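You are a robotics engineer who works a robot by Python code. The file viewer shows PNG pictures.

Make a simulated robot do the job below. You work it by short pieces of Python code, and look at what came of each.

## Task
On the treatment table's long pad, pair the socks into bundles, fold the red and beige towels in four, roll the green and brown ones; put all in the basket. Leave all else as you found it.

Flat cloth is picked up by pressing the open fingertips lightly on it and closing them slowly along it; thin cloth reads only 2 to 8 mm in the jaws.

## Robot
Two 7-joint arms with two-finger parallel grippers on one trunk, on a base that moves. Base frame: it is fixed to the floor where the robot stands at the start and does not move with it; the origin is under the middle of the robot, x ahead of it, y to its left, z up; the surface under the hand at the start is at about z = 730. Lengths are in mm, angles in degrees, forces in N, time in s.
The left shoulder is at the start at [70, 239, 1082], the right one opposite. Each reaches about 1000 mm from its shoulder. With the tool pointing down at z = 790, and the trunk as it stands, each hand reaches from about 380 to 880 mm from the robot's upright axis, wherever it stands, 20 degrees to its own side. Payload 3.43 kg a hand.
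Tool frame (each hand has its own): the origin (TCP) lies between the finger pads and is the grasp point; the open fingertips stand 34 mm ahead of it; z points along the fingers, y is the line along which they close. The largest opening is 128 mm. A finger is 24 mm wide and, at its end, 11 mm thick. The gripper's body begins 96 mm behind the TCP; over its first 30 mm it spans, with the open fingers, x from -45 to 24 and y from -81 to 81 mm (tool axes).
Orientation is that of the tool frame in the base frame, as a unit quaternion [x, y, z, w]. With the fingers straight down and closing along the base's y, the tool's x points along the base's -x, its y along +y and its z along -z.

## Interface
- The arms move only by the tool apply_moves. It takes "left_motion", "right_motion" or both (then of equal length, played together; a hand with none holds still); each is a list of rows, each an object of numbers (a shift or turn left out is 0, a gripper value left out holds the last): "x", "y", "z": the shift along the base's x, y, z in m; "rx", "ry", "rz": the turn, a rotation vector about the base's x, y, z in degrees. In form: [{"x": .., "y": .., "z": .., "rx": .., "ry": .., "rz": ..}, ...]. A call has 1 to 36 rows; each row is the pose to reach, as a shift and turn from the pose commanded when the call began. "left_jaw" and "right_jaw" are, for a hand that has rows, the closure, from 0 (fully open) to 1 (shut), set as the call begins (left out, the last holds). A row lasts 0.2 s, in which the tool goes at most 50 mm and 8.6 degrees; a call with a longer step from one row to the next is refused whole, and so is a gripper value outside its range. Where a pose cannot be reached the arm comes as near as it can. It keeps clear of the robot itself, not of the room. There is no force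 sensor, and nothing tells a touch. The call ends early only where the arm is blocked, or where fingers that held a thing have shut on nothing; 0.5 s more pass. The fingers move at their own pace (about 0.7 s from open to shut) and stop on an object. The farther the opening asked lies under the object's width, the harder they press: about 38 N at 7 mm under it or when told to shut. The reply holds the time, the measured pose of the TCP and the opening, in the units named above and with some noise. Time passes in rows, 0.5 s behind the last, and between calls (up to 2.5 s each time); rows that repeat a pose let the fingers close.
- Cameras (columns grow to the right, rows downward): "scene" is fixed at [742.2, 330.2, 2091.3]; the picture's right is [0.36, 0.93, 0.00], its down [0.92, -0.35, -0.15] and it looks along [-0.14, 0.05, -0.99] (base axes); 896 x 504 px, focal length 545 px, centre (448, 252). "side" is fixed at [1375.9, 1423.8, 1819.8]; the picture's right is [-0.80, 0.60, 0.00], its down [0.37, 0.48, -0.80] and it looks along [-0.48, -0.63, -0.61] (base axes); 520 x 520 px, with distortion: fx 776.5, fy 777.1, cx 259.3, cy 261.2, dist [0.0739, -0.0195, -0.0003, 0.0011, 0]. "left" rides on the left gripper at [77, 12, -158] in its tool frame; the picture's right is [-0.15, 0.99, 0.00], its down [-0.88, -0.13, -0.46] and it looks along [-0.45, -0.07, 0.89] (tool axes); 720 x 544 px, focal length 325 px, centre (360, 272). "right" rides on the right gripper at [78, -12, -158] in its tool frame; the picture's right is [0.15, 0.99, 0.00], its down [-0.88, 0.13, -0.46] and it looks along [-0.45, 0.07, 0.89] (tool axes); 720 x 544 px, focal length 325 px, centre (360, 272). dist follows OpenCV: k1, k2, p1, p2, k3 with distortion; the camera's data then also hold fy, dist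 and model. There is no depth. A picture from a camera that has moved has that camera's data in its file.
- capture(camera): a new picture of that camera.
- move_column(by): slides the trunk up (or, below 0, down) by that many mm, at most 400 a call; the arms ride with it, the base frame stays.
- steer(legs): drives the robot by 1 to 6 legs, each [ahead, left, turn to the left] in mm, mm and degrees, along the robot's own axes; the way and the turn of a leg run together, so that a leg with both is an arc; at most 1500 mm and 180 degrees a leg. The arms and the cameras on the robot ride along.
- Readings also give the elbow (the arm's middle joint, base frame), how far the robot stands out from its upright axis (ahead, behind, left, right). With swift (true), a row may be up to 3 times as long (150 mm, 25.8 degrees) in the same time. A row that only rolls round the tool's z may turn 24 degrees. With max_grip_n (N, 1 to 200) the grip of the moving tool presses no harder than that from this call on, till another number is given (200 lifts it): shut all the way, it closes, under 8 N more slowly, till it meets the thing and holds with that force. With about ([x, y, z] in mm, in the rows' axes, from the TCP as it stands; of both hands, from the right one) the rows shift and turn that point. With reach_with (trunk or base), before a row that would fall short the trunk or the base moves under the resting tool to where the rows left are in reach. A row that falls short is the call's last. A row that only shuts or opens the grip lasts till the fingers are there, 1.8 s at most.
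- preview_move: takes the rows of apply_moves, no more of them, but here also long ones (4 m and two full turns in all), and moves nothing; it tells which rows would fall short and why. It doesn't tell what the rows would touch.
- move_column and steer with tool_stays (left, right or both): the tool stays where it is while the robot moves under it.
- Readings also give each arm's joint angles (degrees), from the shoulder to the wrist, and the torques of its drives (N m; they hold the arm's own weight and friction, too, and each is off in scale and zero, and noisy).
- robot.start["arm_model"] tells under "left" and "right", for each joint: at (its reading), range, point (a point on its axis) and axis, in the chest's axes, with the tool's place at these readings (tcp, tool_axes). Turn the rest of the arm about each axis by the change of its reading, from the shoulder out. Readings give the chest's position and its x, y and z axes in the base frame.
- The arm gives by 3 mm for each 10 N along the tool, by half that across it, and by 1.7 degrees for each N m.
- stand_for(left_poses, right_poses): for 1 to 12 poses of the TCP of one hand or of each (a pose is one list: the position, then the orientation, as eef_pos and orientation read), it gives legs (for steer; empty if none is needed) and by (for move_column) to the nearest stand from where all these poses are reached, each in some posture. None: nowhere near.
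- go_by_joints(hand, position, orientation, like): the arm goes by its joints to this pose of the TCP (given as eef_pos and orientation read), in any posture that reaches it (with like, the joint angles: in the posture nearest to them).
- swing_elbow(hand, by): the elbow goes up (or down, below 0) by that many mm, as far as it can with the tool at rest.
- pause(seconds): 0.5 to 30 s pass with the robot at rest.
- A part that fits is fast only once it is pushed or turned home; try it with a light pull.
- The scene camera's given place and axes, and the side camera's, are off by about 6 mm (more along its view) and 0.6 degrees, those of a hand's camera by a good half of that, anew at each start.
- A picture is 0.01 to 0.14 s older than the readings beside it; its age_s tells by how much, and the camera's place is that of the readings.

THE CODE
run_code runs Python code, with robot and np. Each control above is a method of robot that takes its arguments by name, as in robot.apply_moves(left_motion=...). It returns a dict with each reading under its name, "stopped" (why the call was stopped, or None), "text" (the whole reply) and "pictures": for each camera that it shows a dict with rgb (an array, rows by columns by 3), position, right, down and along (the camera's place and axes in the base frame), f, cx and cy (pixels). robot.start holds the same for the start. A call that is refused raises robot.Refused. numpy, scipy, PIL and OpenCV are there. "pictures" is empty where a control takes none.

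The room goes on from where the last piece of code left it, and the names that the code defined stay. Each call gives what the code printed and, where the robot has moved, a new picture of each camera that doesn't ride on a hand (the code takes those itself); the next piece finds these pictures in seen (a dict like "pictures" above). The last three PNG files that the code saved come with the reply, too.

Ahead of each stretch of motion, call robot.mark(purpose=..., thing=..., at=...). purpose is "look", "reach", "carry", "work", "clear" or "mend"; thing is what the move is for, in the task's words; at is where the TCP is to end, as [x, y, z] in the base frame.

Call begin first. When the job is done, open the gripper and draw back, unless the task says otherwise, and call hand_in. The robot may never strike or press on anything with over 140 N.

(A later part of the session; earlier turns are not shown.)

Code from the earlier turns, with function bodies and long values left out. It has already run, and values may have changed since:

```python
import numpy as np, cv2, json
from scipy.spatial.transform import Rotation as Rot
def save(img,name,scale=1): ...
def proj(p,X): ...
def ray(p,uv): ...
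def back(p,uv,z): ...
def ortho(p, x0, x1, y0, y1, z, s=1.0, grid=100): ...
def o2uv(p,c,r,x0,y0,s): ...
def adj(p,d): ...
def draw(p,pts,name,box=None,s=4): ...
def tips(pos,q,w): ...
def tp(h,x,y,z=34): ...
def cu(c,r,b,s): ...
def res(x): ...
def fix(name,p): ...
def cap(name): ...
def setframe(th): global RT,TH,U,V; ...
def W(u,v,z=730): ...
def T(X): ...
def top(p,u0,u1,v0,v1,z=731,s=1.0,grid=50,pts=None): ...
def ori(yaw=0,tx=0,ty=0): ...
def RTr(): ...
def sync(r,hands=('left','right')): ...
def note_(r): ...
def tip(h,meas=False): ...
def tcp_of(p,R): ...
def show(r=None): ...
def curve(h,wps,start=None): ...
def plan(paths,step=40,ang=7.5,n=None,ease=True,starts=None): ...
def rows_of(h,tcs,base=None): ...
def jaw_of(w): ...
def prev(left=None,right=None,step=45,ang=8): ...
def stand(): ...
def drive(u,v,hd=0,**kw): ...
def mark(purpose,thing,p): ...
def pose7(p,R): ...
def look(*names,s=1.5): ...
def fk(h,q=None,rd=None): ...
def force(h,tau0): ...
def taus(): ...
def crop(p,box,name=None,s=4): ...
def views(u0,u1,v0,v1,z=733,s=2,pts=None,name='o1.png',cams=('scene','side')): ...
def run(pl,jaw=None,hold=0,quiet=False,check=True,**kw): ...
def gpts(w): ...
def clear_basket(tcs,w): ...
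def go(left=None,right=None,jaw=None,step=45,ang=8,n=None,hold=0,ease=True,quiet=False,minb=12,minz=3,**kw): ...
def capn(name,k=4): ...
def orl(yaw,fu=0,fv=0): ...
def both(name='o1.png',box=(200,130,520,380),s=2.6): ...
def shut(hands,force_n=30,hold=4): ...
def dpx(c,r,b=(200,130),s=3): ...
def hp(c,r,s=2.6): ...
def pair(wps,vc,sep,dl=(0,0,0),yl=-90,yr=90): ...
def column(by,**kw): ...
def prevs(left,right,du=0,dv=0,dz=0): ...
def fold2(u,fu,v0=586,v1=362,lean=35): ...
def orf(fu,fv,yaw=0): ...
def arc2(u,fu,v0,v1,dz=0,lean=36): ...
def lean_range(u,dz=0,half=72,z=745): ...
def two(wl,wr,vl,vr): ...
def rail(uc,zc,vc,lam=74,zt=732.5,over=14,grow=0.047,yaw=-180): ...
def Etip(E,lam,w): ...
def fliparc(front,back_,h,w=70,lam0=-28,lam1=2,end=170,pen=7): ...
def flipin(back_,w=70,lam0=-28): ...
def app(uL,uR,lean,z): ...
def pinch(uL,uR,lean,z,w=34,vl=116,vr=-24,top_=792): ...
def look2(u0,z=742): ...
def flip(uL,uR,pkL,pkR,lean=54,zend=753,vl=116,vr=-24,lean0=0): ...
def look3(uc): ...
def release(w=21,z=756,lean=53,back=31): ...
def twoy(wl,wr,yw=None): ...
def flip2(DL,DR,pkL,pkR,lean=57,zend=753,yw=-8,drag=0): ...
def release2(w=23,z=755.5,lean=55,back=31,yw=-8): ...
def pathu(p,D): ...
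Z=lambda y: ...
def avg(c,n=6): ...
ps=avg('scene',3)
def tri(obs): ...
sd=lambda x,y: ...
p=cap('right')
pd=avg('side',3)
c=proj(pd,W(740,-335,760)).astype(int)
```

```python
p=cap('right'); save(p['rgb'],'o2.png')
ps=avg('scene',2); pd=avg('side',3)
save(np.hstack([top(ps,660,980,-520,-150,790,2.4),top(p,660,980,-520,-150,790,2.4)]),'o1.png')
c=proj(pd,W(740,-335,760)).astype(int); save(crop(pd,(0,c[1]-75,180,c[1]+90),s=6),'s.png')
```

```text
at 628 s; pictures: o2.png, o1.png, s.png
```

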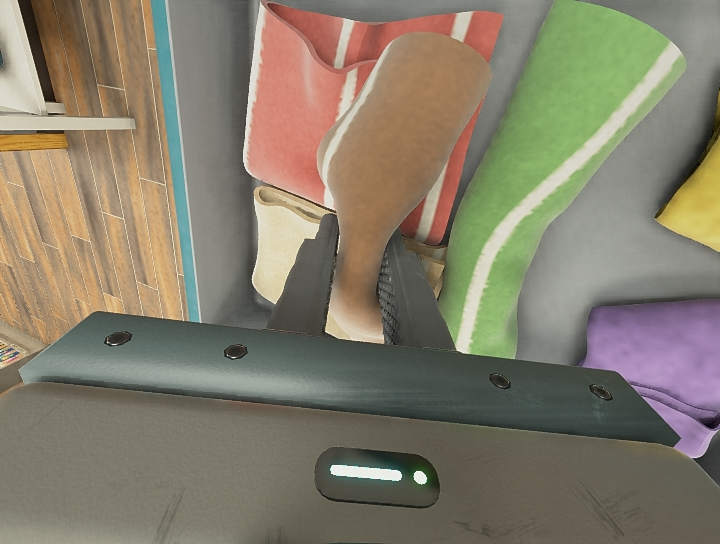

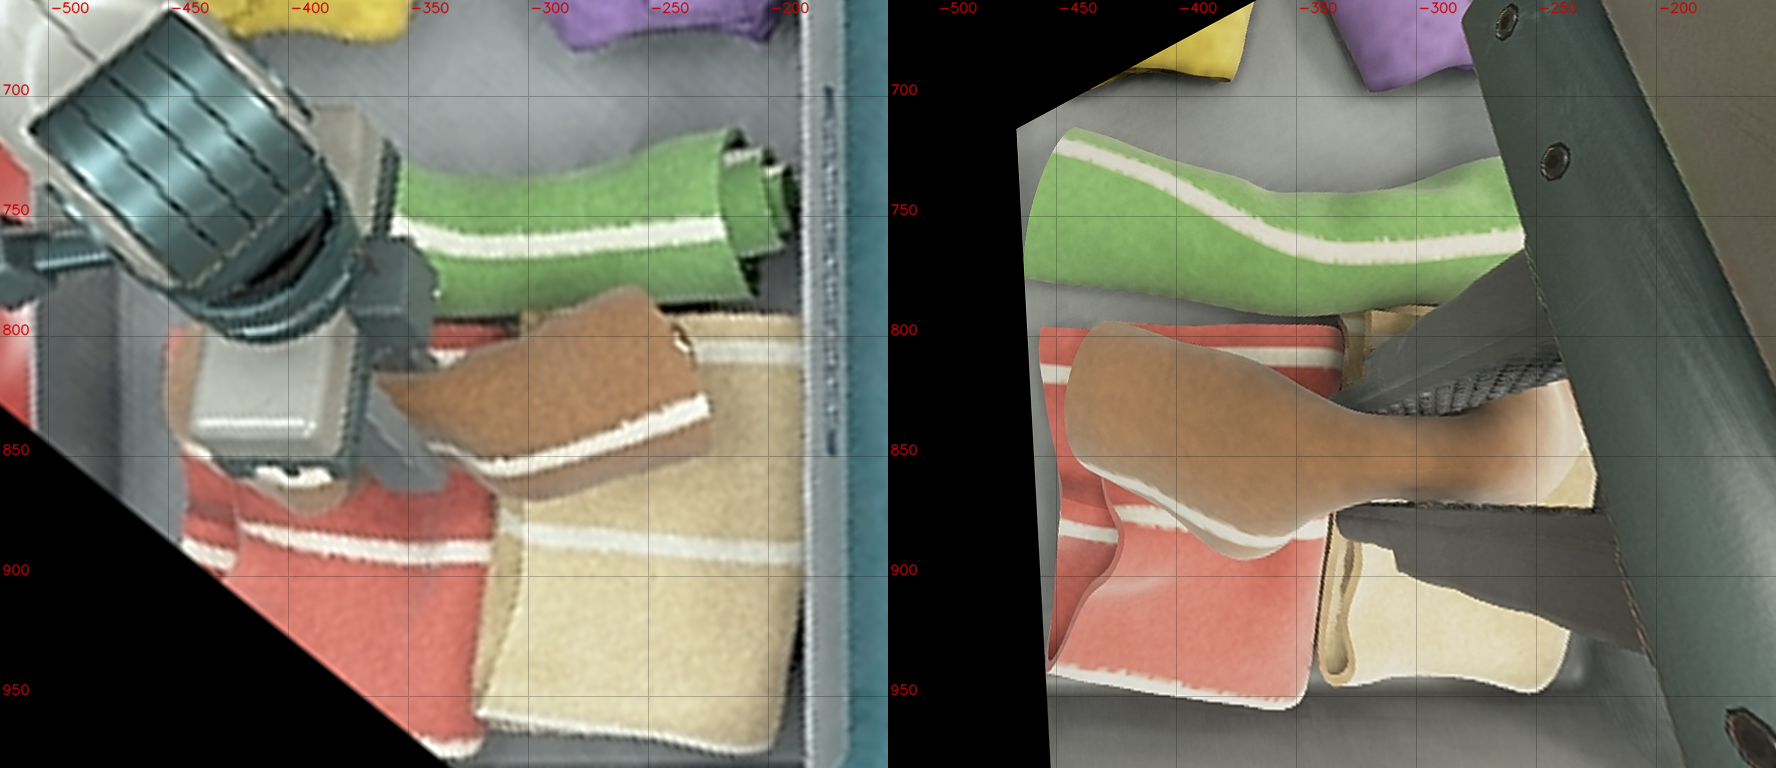

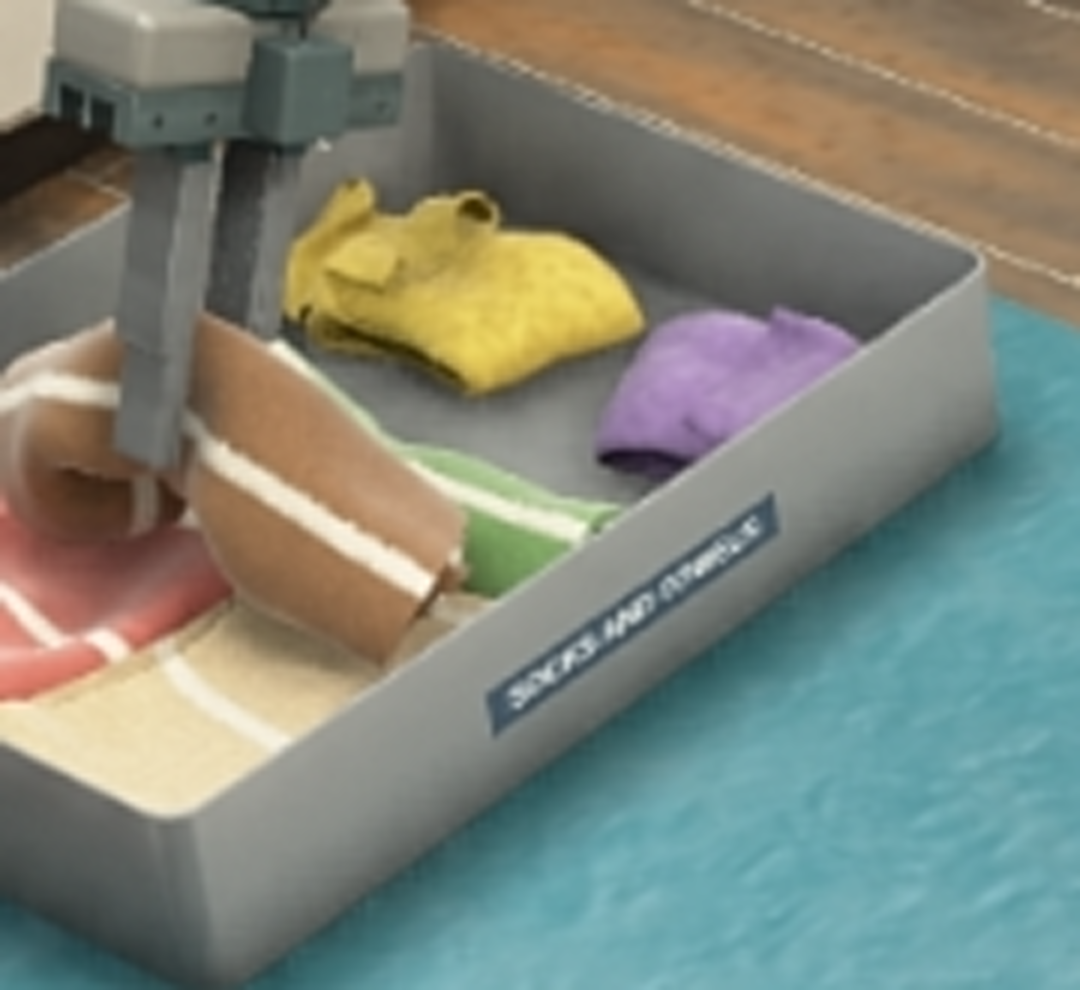

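```python
mark('carry','brown towel',(840,-333,770))
go(right=[((853,-333,823),orl(90,22)),((852,-333,803),orl(90,22)),((845,-333,784),orl(90,22)),((840,-333,771),orl(90,22))],step=12)
p=cap('right'); save(p['rgb'],'o2.png')
ps=avg('scene',2); pd=avg('side',3)
save(np.hstack([top(ps,660,980,-520,-150,780,2.4),top(p,660,980,-520,-150,780,2.4)]),'o1.png')
c=proj(pd,W(740,-335,760)).astype(int); save(crop(pd,(0,c[1]-75,180,c[1]+90),s=6),'s.png')
```

```text
left tip [666.  369.5 915.4] cmd [665. 370. 915.] w 100.2 j [109, 61, -118, 126, 89, -74, -27]
right tip [ 840.  -332.6  771.6] cmd [ 840. -333.  771.] w 23.8 j [62, 57, -79, 100, 56, -64, -42]
at 631 s; pictures: scene, side, o2.png, o1.png, s.png
```

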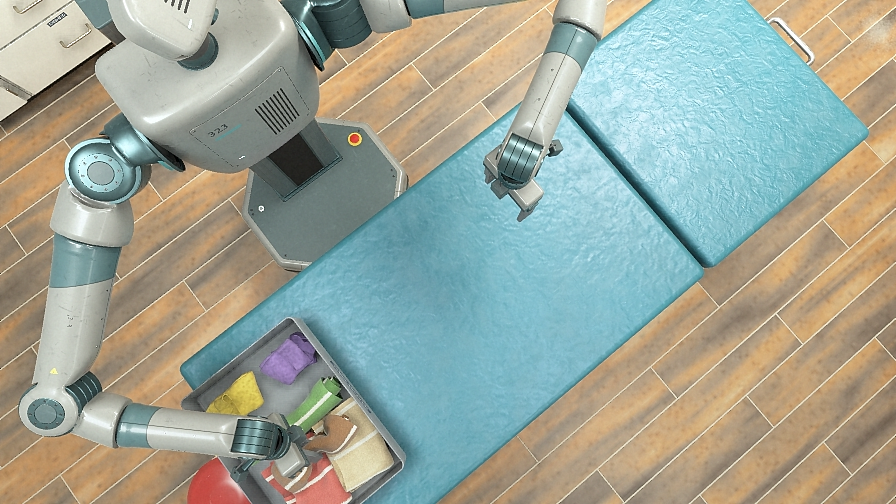

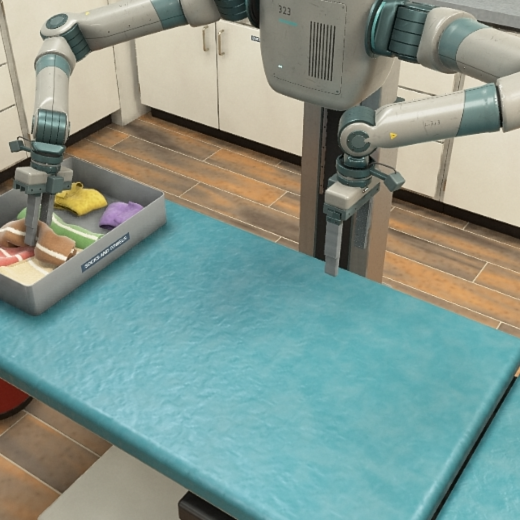

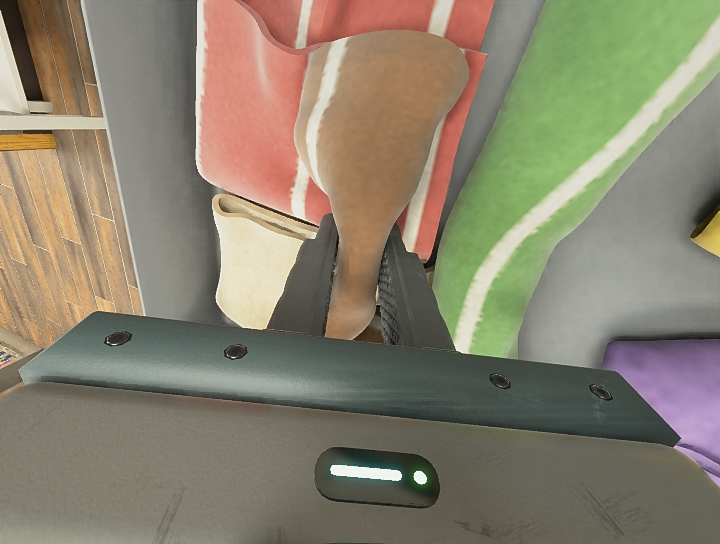

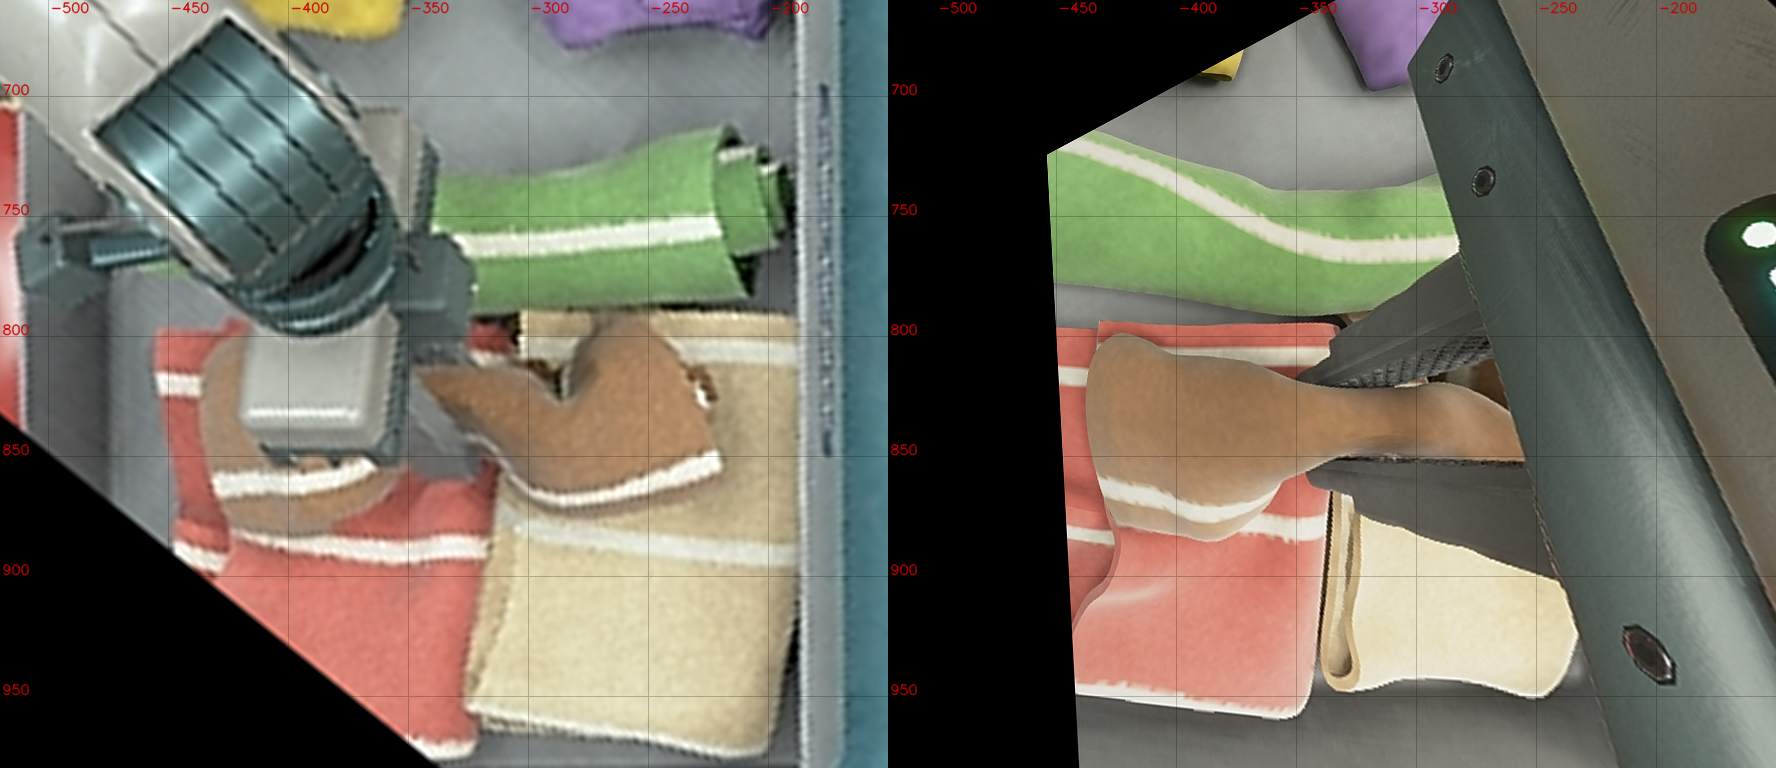

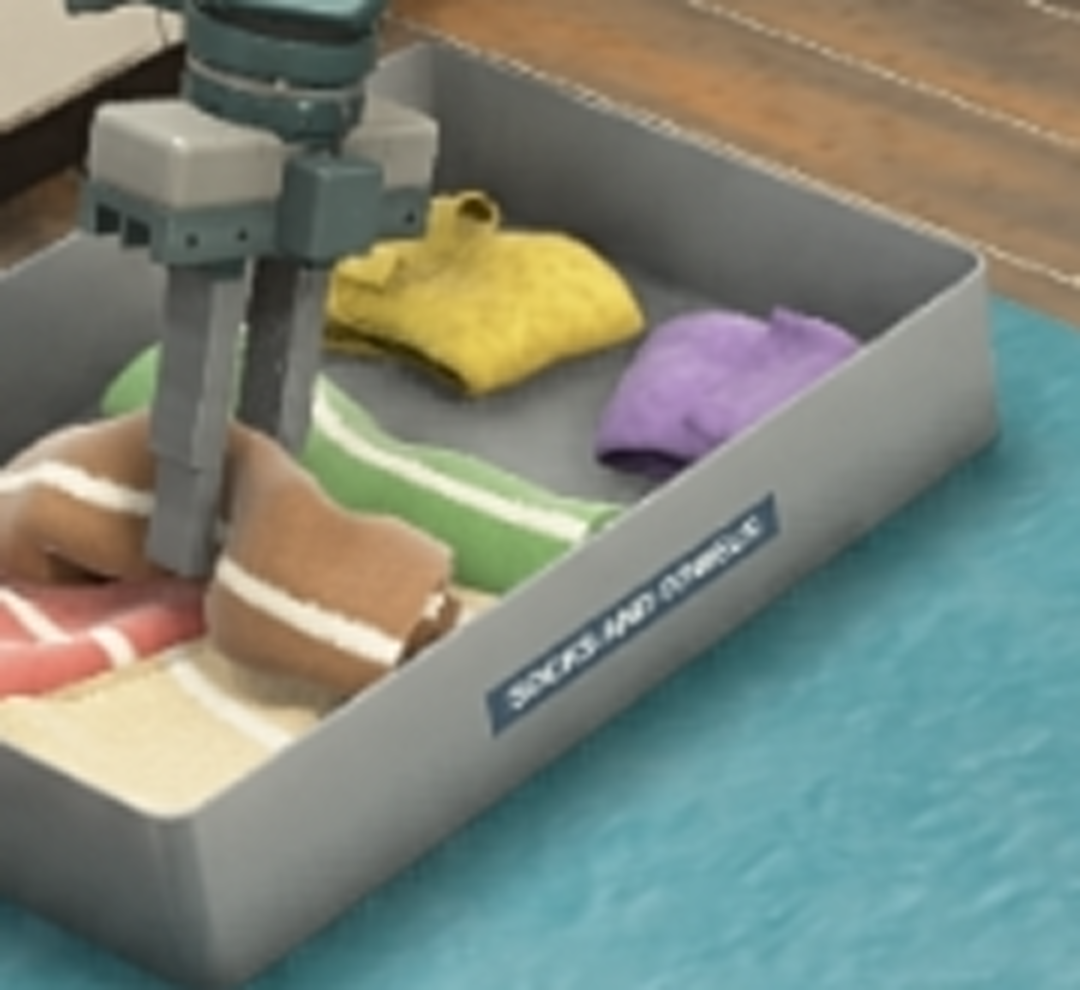

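```python
mark('mend','brown towel',(842,-355,784))
go(right=[((842,-340,786),orl(90,22,-14)),((842,-355,784),orl(90,22,-28))],step=20,ang=6,jaw={'right':21},max_grip_n=6)
p=cap('right'); save(p['rgb'],'o2.png')
ps=avg('scene',2); pd=avg('side',3)
save(np.hstack([top(ps,660,980,-520,-150,780,2.4),top(p,660,980,-520,-150,780,2.4)]),'o1.png')
c=proj(pd,W(740,-335,760)).astype(int); save(crop(pd,(0,c[1]-75,180,c[1]+90),s=6),'s.png')
```

```text
left tip [666.1 369.7 915.3] cmd [665. 370. 915.] w 100.2 j [109, 61, -118, 126, 89, -74, -27]
right tip [ 842.2 -355.1  783.8] cmd [ 842. -355.  784.] w 23.8 j [66, 47, -87, 101, 37, -91, -31]
at 634 s; pictures: scene, side, o2.png, o1.png, s.png
```

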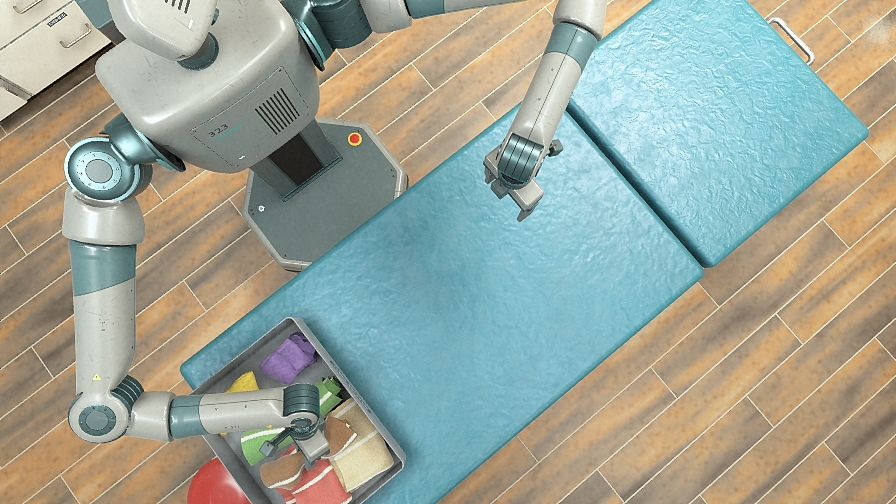

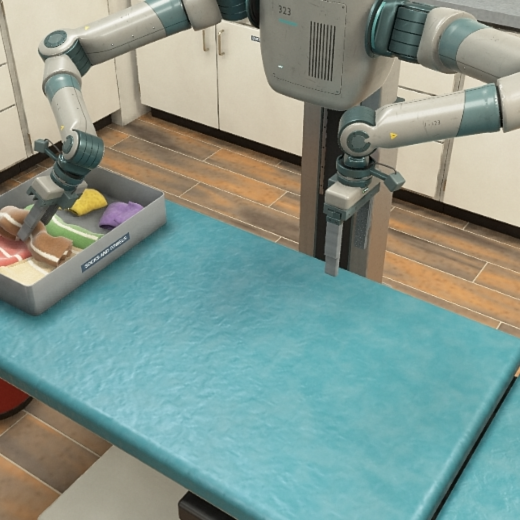

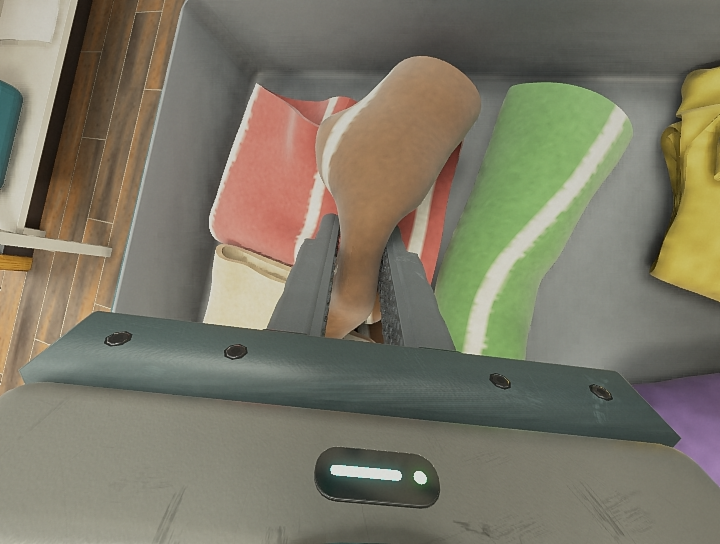

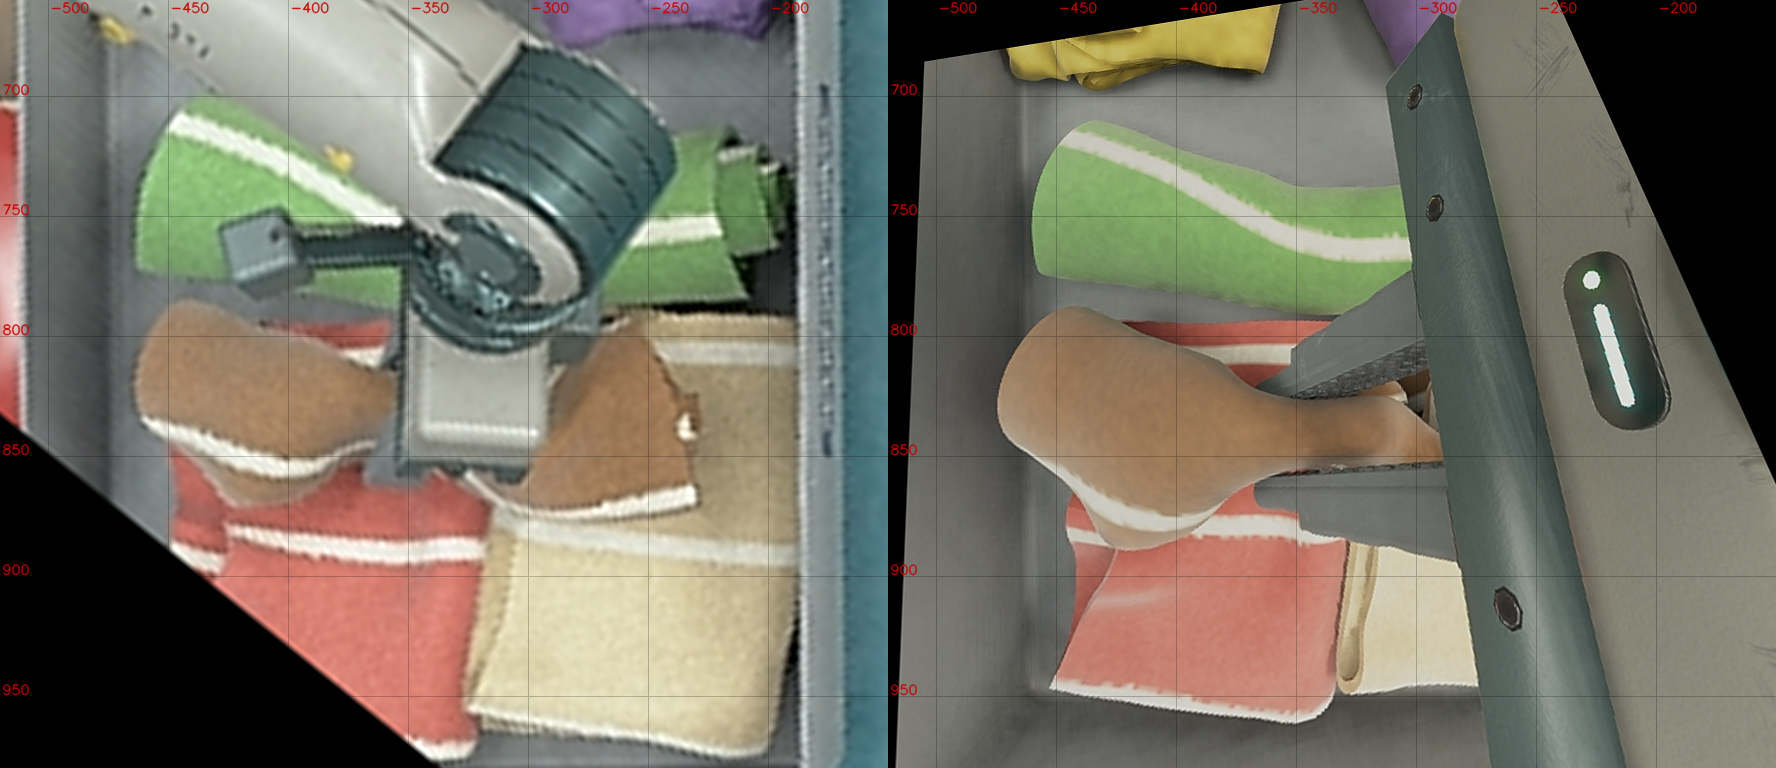

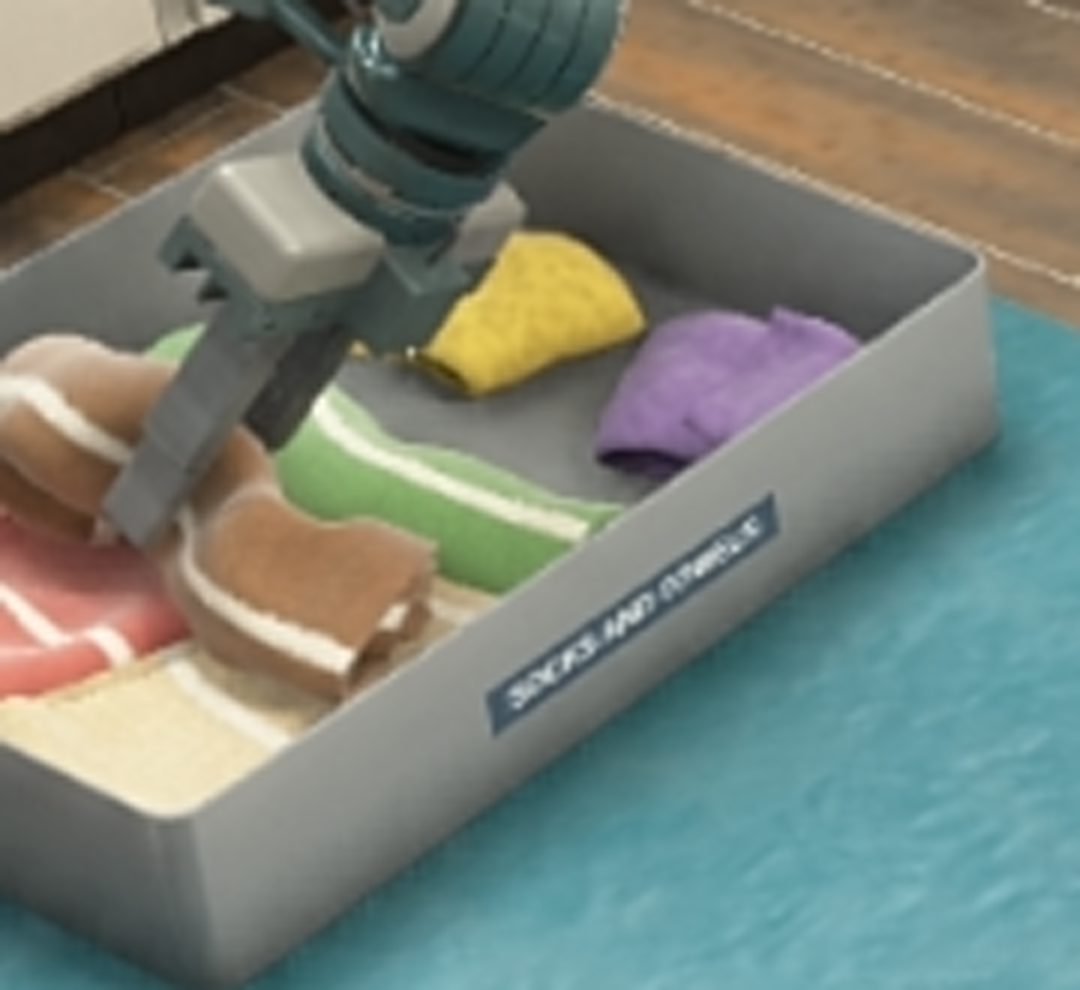

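```python
mark('mend','brown towel',(868,-312,868))
go(right=[((846,-345,820),orl(90,22,-24)),((862,-322,858),orl(90,24,-18)),((872,-312,868),orl(90,26,-16))],step=22,ang=6)
p=cap('right'); save(p['rgb'],'o2.png')
ps=avg('scene',2); pd=avg('side',3)
save(np.hstack([top(ps,660,980,-520,-150,800,2.4),top(pd,660,980,-520,-150,800,2.4)]),'o1.png')
c=proj(pd,W(740,-335,760)).astype(int); save(crop(pd,(0,c[1]-75,180,c[1]+90),s=6),'s.png')
```

```text
left tip [666.2 369.6 915.3] cmd [665. 370. 915.] w 100.2 j [109, 61, -118, 126, 89, -74, -27]
right tip [ 871.5 -312.6  867.3] cmd [ 872. -312.  868.] w 23.4 j [71, 49, -81, 105, 46, -87, -34]
at 636 s; pictures: scene, side, o2.png, o1.png, s.png
```

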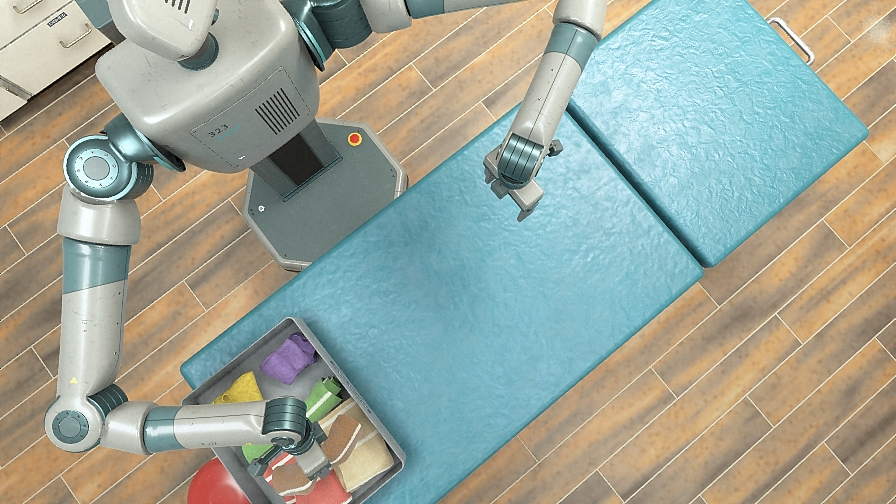

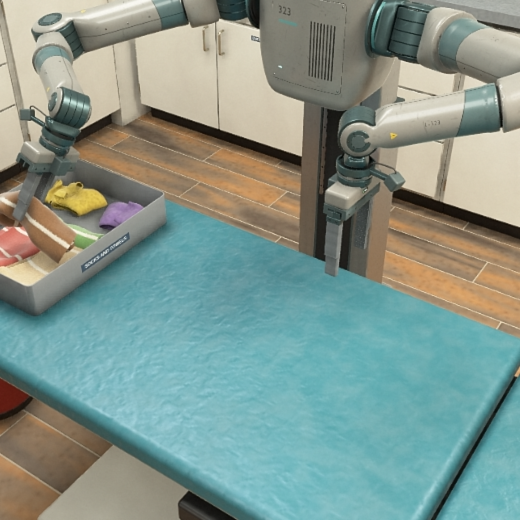

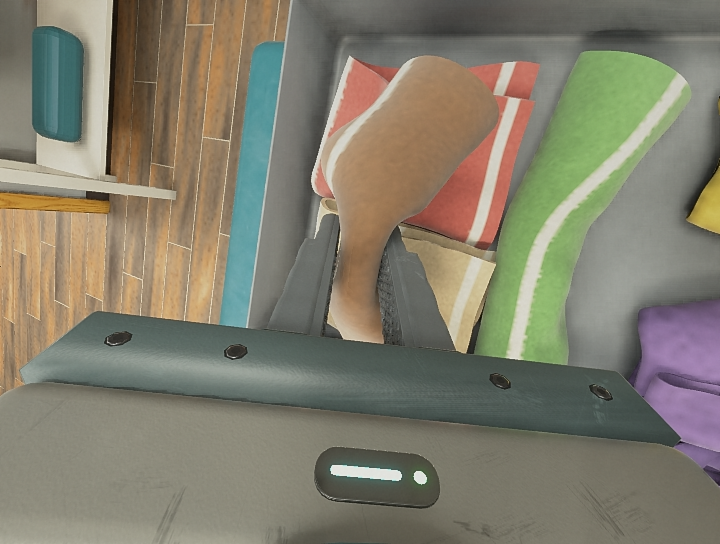

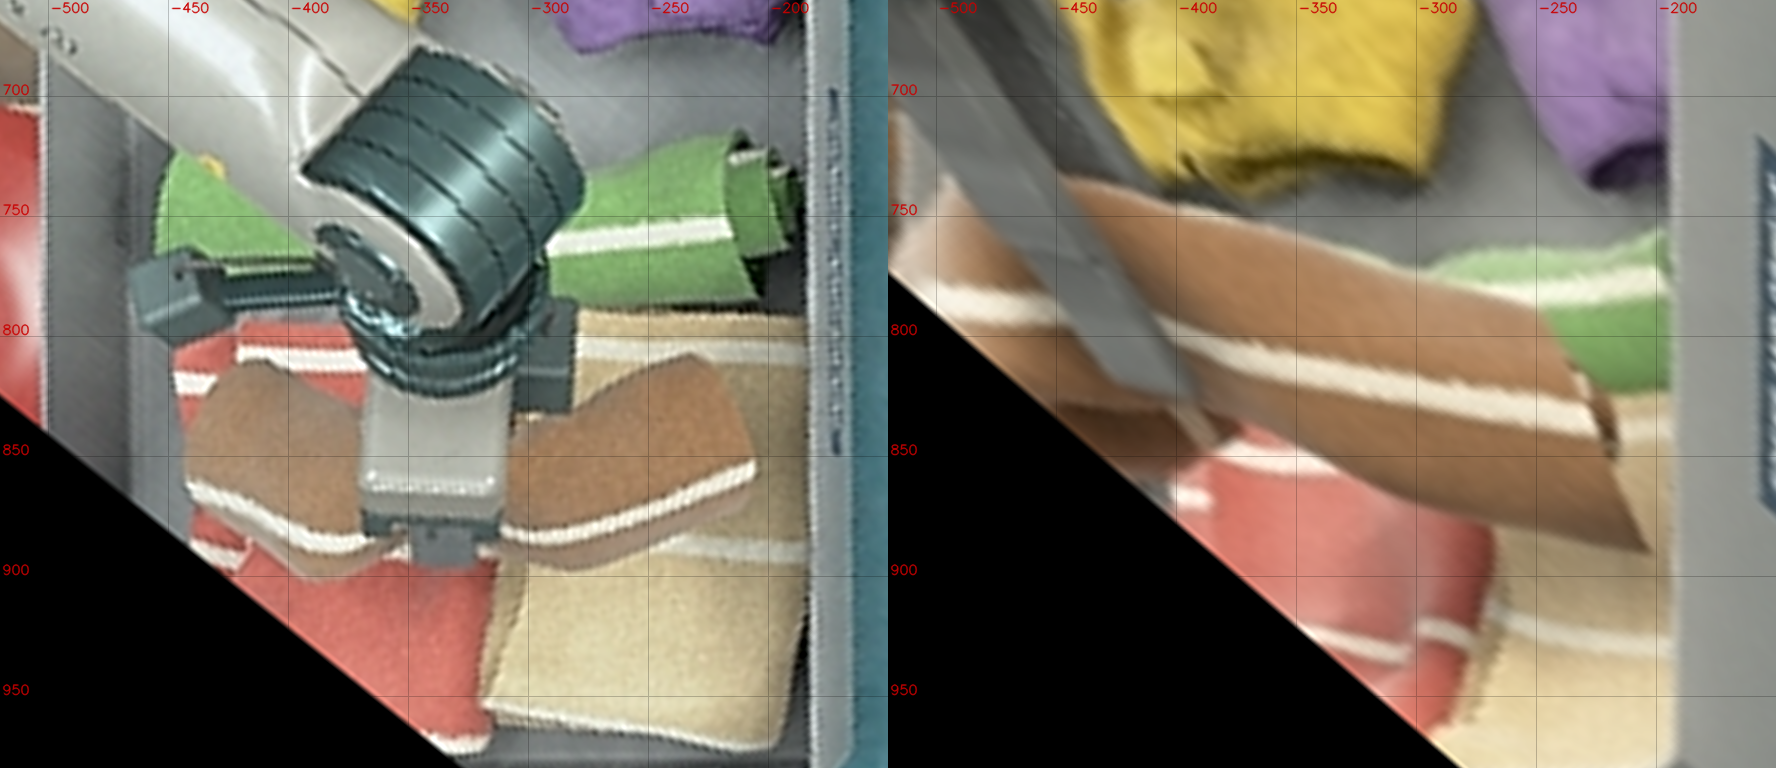

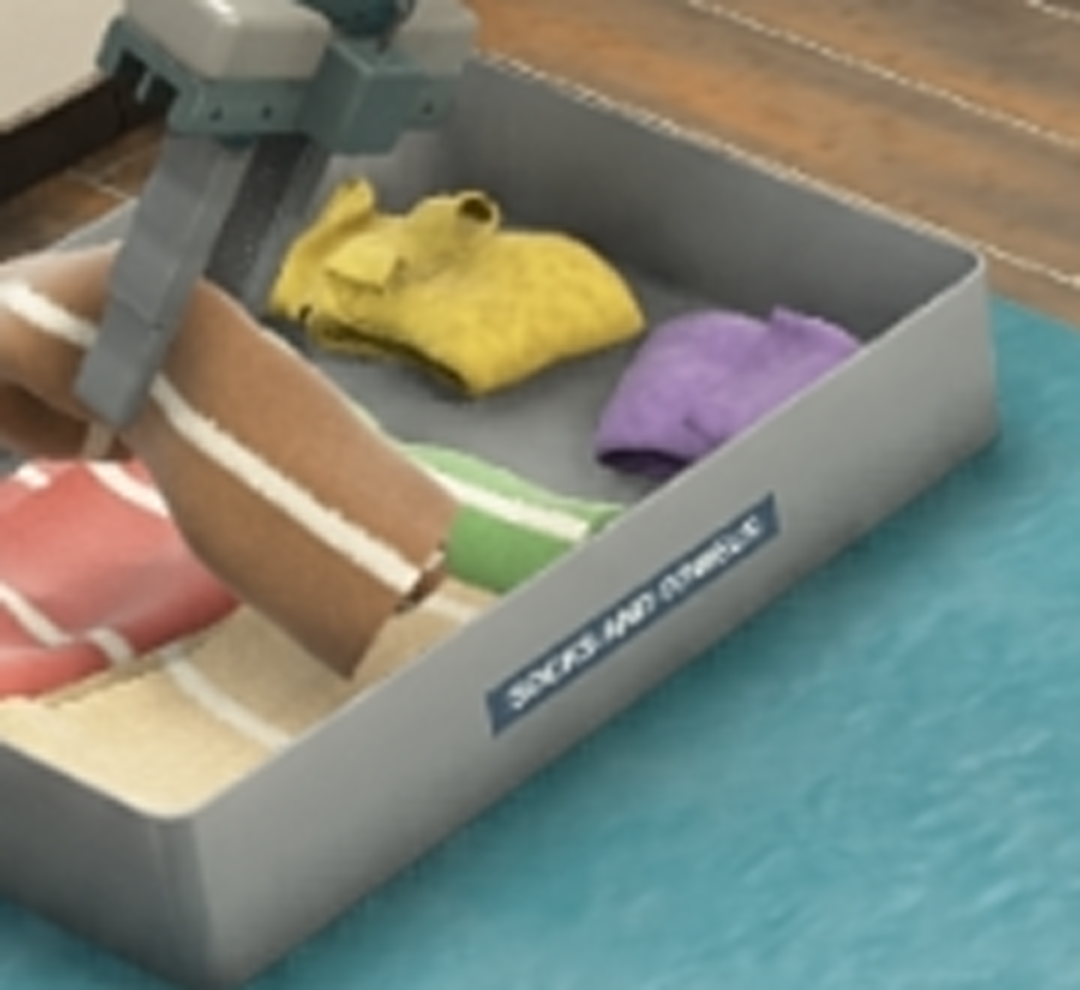

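```python
c=proj(pd,W(740,-335,760)).astype(int); sd=lambda x,y:(x/6-0.5,c[1]-75+y/6-0.5)
print('left stripe end',tri([(ps,proj(ps,W(855,-205,800))),(pd,sd(417,586))]))
for q in((870,-212),(860,-215),(850,-215),(865,-225)): print('left bottom',q,tri([(ps,proj(ps,W(q[0],q[1],800))),(pd,sd(350,680))]))
print('left front top',tri([(ps,proj(ps,W(808,-232,800))),(pd,sd(452,508))]))
print('right stripe end',tri([(ps,proj(ps,W(864,-441,800))),(p,(412,60))]))
print('right front',tri([(ps,proj(ps,W(810,-415,800))),(p,(498,112))]))
save(crop(ps,(250,400,400,504),s=8),'o1.png')
```

```text
left stripe end (array([ 854.5, -200.6,  821.2]), array([-0. ,  0.1,  0.1,  0. ]))
left bottom (870, -212) (array([ 873.4, -218.6,  782.6]), array([-0.2,  1.7,  1.6,  0.1]))
left bottom (860, -215) (array([ 865.4, -225.2,  774.5]), array([-0.4,  2.8,  2.7,  0.1]))
left bottom (850, -215) (array([ 858.1, -229.4,  767.9]), array([-0.6,  4.4,  4.2,  0.2]))
left bottom (865, -225) (array([ 866.6, -231.8,  772.7]), array([-0. ,  0.3,  0.3,  0. ]))
left front top (array([ 808.7, -228.5,  817.9]), array([-0.1,  0.4,  0.4,  0. ]))
right stripe end (array([ 861.2, -413.5,  869. ]), array([ 0., -0.,  0., -0.]))
right front (array([ 811.2, -394.7,  857.3]), array([-0.2,  0.8,  0.1,  0.2]))
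at 636 s; pictures: o1.png
```

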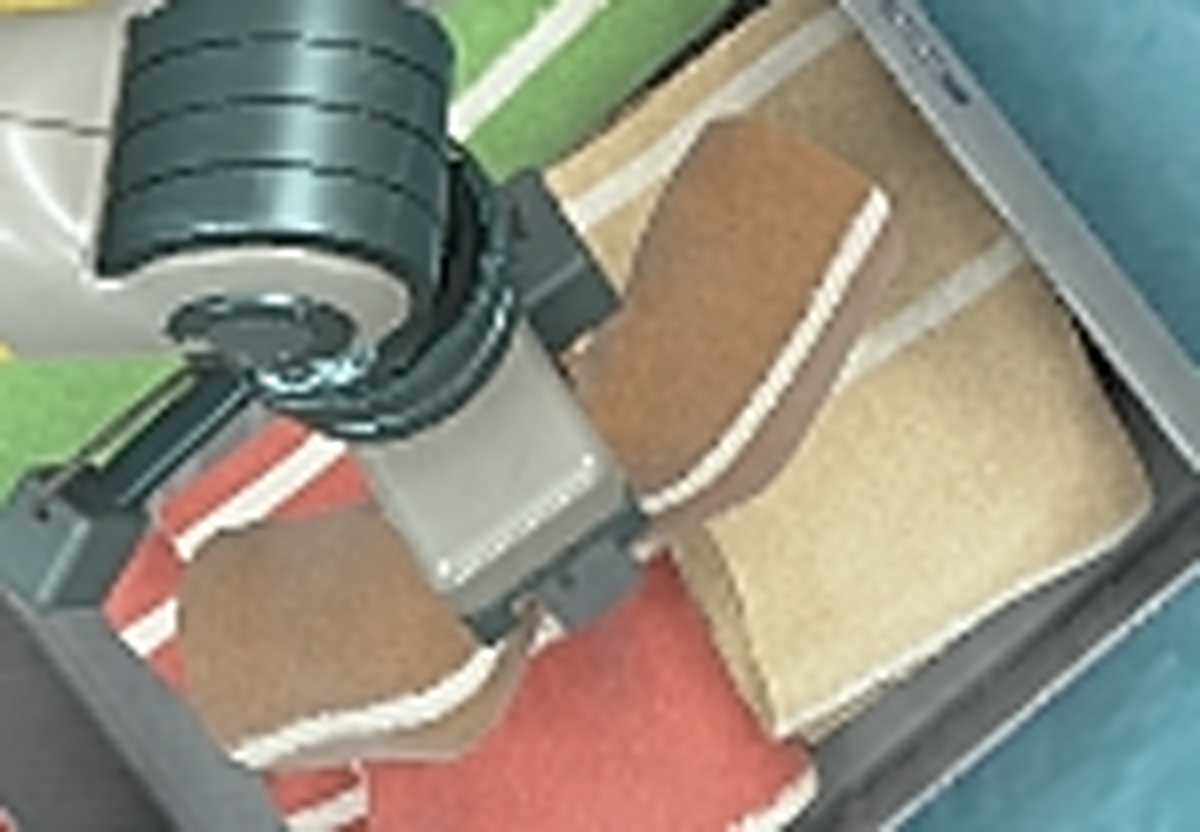

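```python
mark('carry','brown towel',(863,-358,782))
Zr=lambda y,o:Rot.from_euler('z',y,degrees=True)*o
go(right=[((885,-304,863),orl(90,26,-16)),((884,-306,851),orl(90,26,-17)),((876,-327,831),Zr(1,orl(90,26,-21))),((868,-346,804),Zr(3,orl(90,26,-26))),((863,-358,783),Zr(4,orl(90,25,-26)))],step=16,ang=6)
p=cap('right'); save(p['rgb'],'o2.png')
ps=avg('scene',2); pd=avg('side',3)
save(np.hstack([top(ps,660,980,-520,-150,780,2.4),top(pd,660,980,-520,-150,780,2.4)]),'o1.png')
c=proj(pd,W(740,-335,760)).astype(int); save(crop(pd,(0,c[1]-75,180,c[1]+90),s=6),'s.png')
```

```text
left tip [666.1 369.7 915.3] cmd [665. 370. 915.] w 100.2 j [109, 61, -118, 126, 89, -74, -27]
right tip [ 862.5 -358.6  782.2] cmd [ 863. -358.  783.] w 23.4 j [66, 49, -88, 100, 35, -83, -34]
at 639 s; pictures: scene, side, o2.png, o1.png, s.png
```

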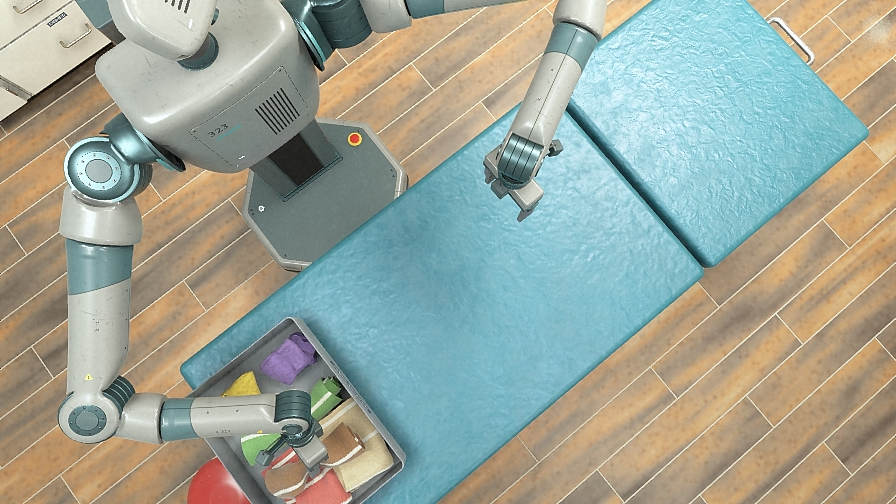

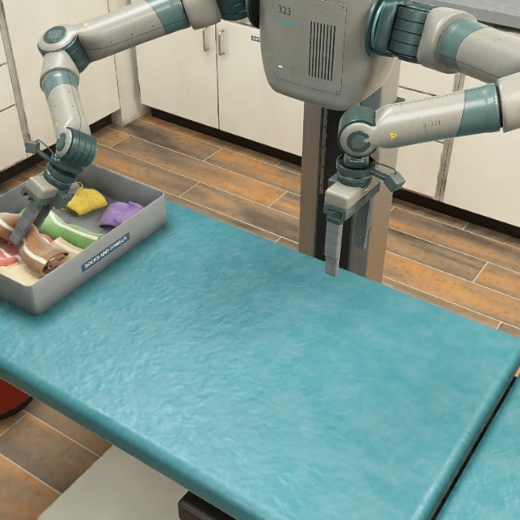

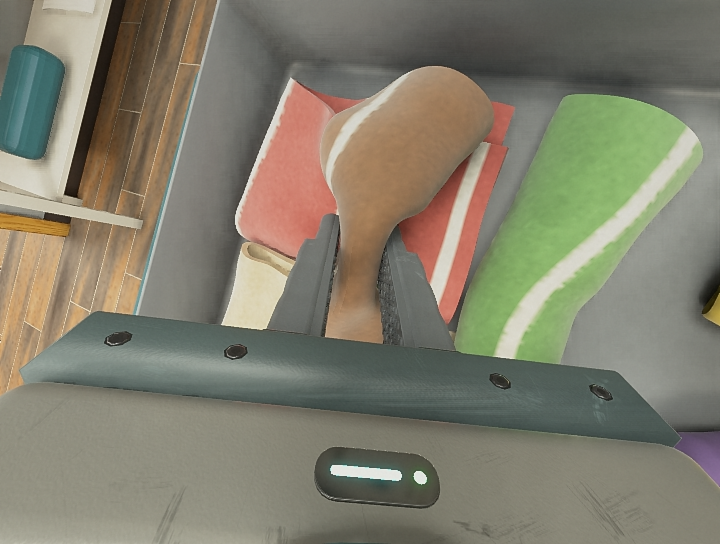

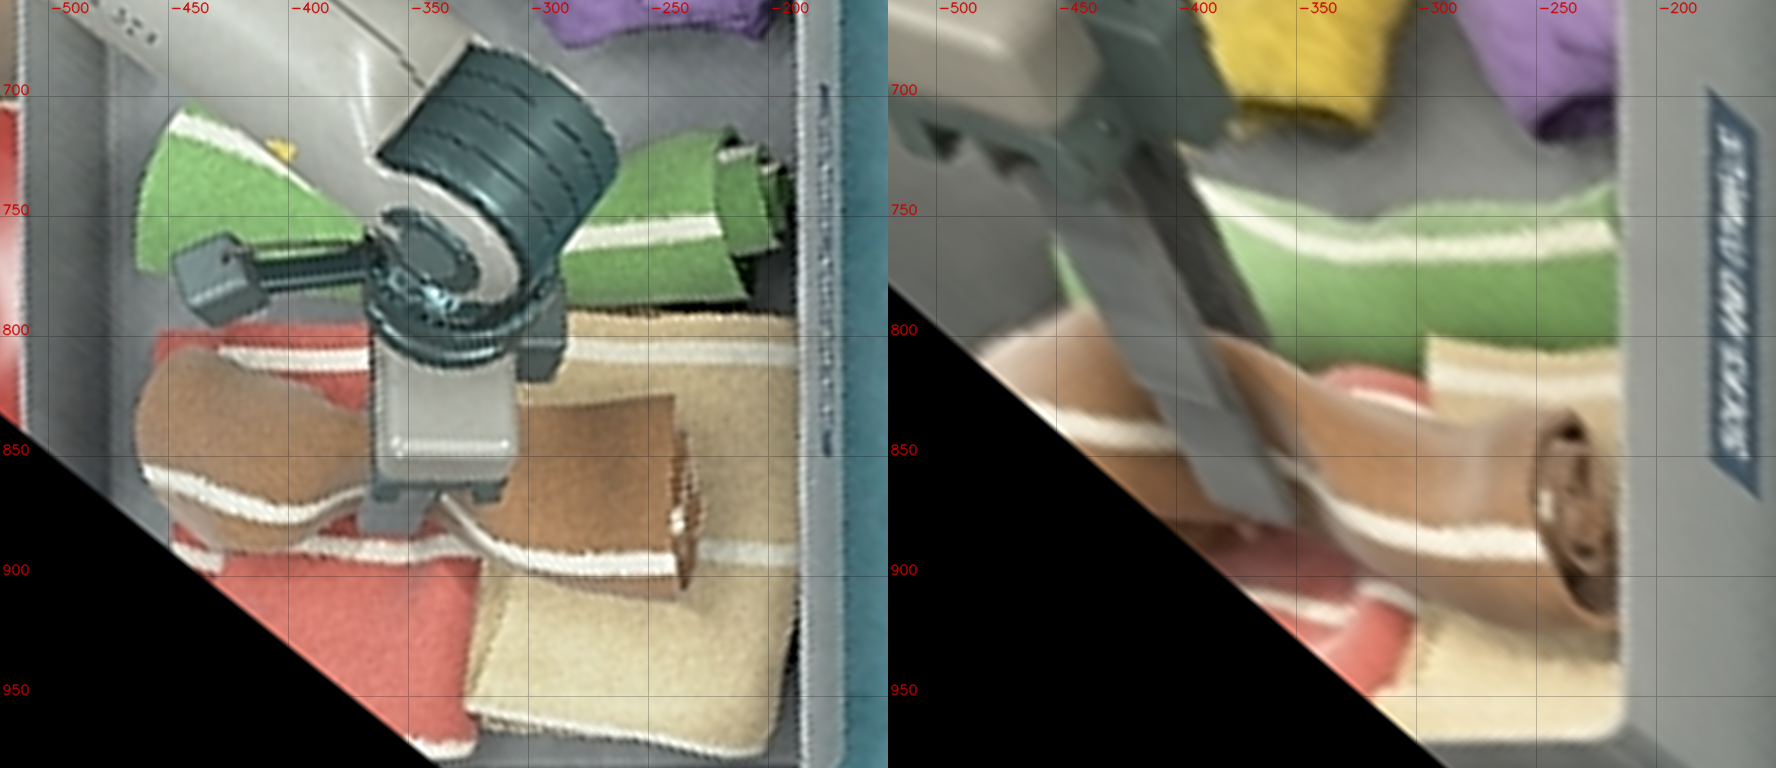

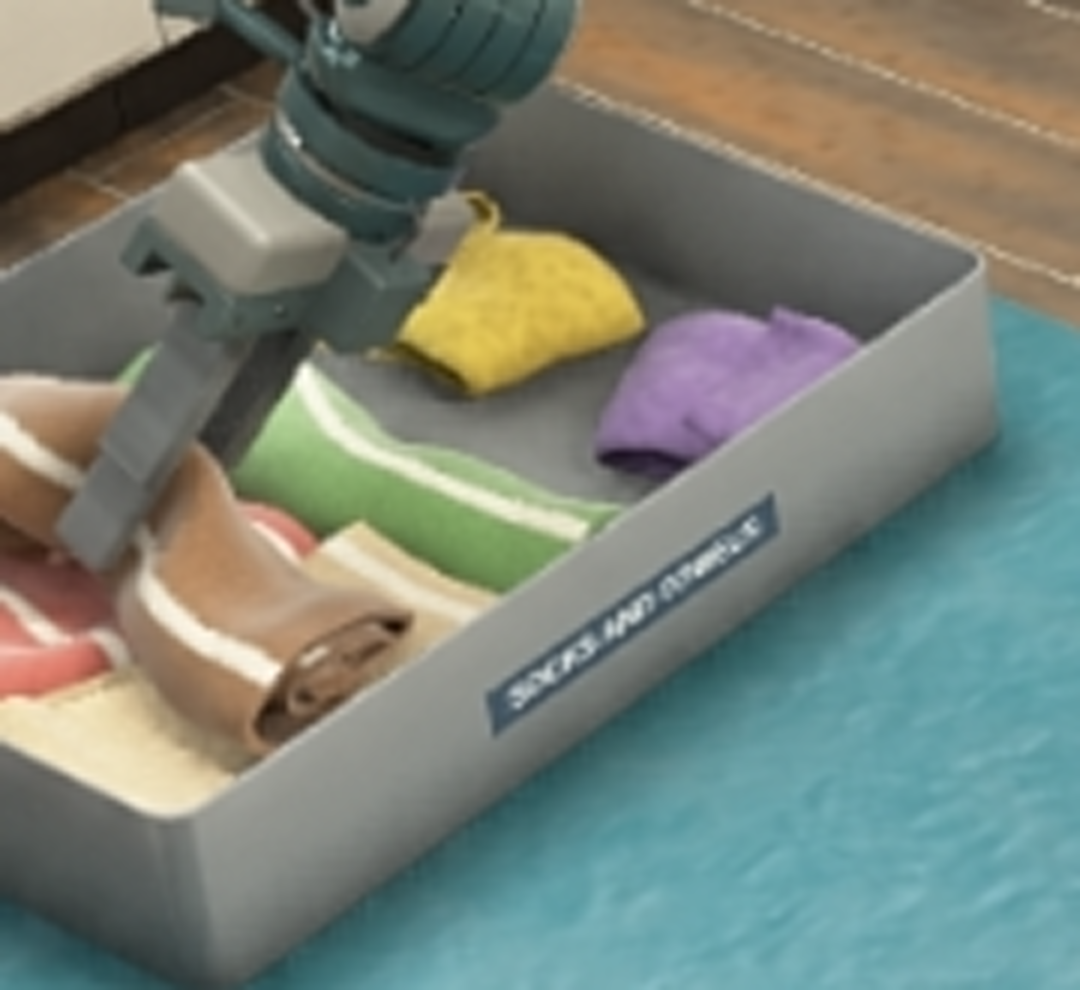

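```python
mark('carry','brown towel',(871,-359,771))
go(right=[((869,-361,778),Zr(8,orl(90,25,-20))),((871,-360,773),Zr(10,orl(90,24,-10))),((871,-359,771),Zr(10,orl(90,23,-2)))],step=16,ang=6)
p=cap('right'); save(p['rgb'],'o2.png')
ps=avg('scene',2); pd=avg('side',3)
save(np.hstack([top(ps,660,980,-520,-150,780,2.4),top(p,660,980,-520,-150,780,2.4)]),'o1.png')
c=proj(pd,W(740,-335,760)).astype(int); save(crop(pd,(0,c[1]-75,180,c[1]+90),s=6),'s.png')
```

```text
left tip [666.1 369.3 915.4] cmd [665. 370. 915.] w 100.2 j [109, 61, -118, 126, 89, -74, -27]
right tip [ 870.9 -359.9  770.1] cmd [ 871. -359.  771.] w 23.4 j [64, 57, -82, 92, 61, -58, -58]
at 641 s; pictures: scene, side, o2.png, o1.png, s.png
```

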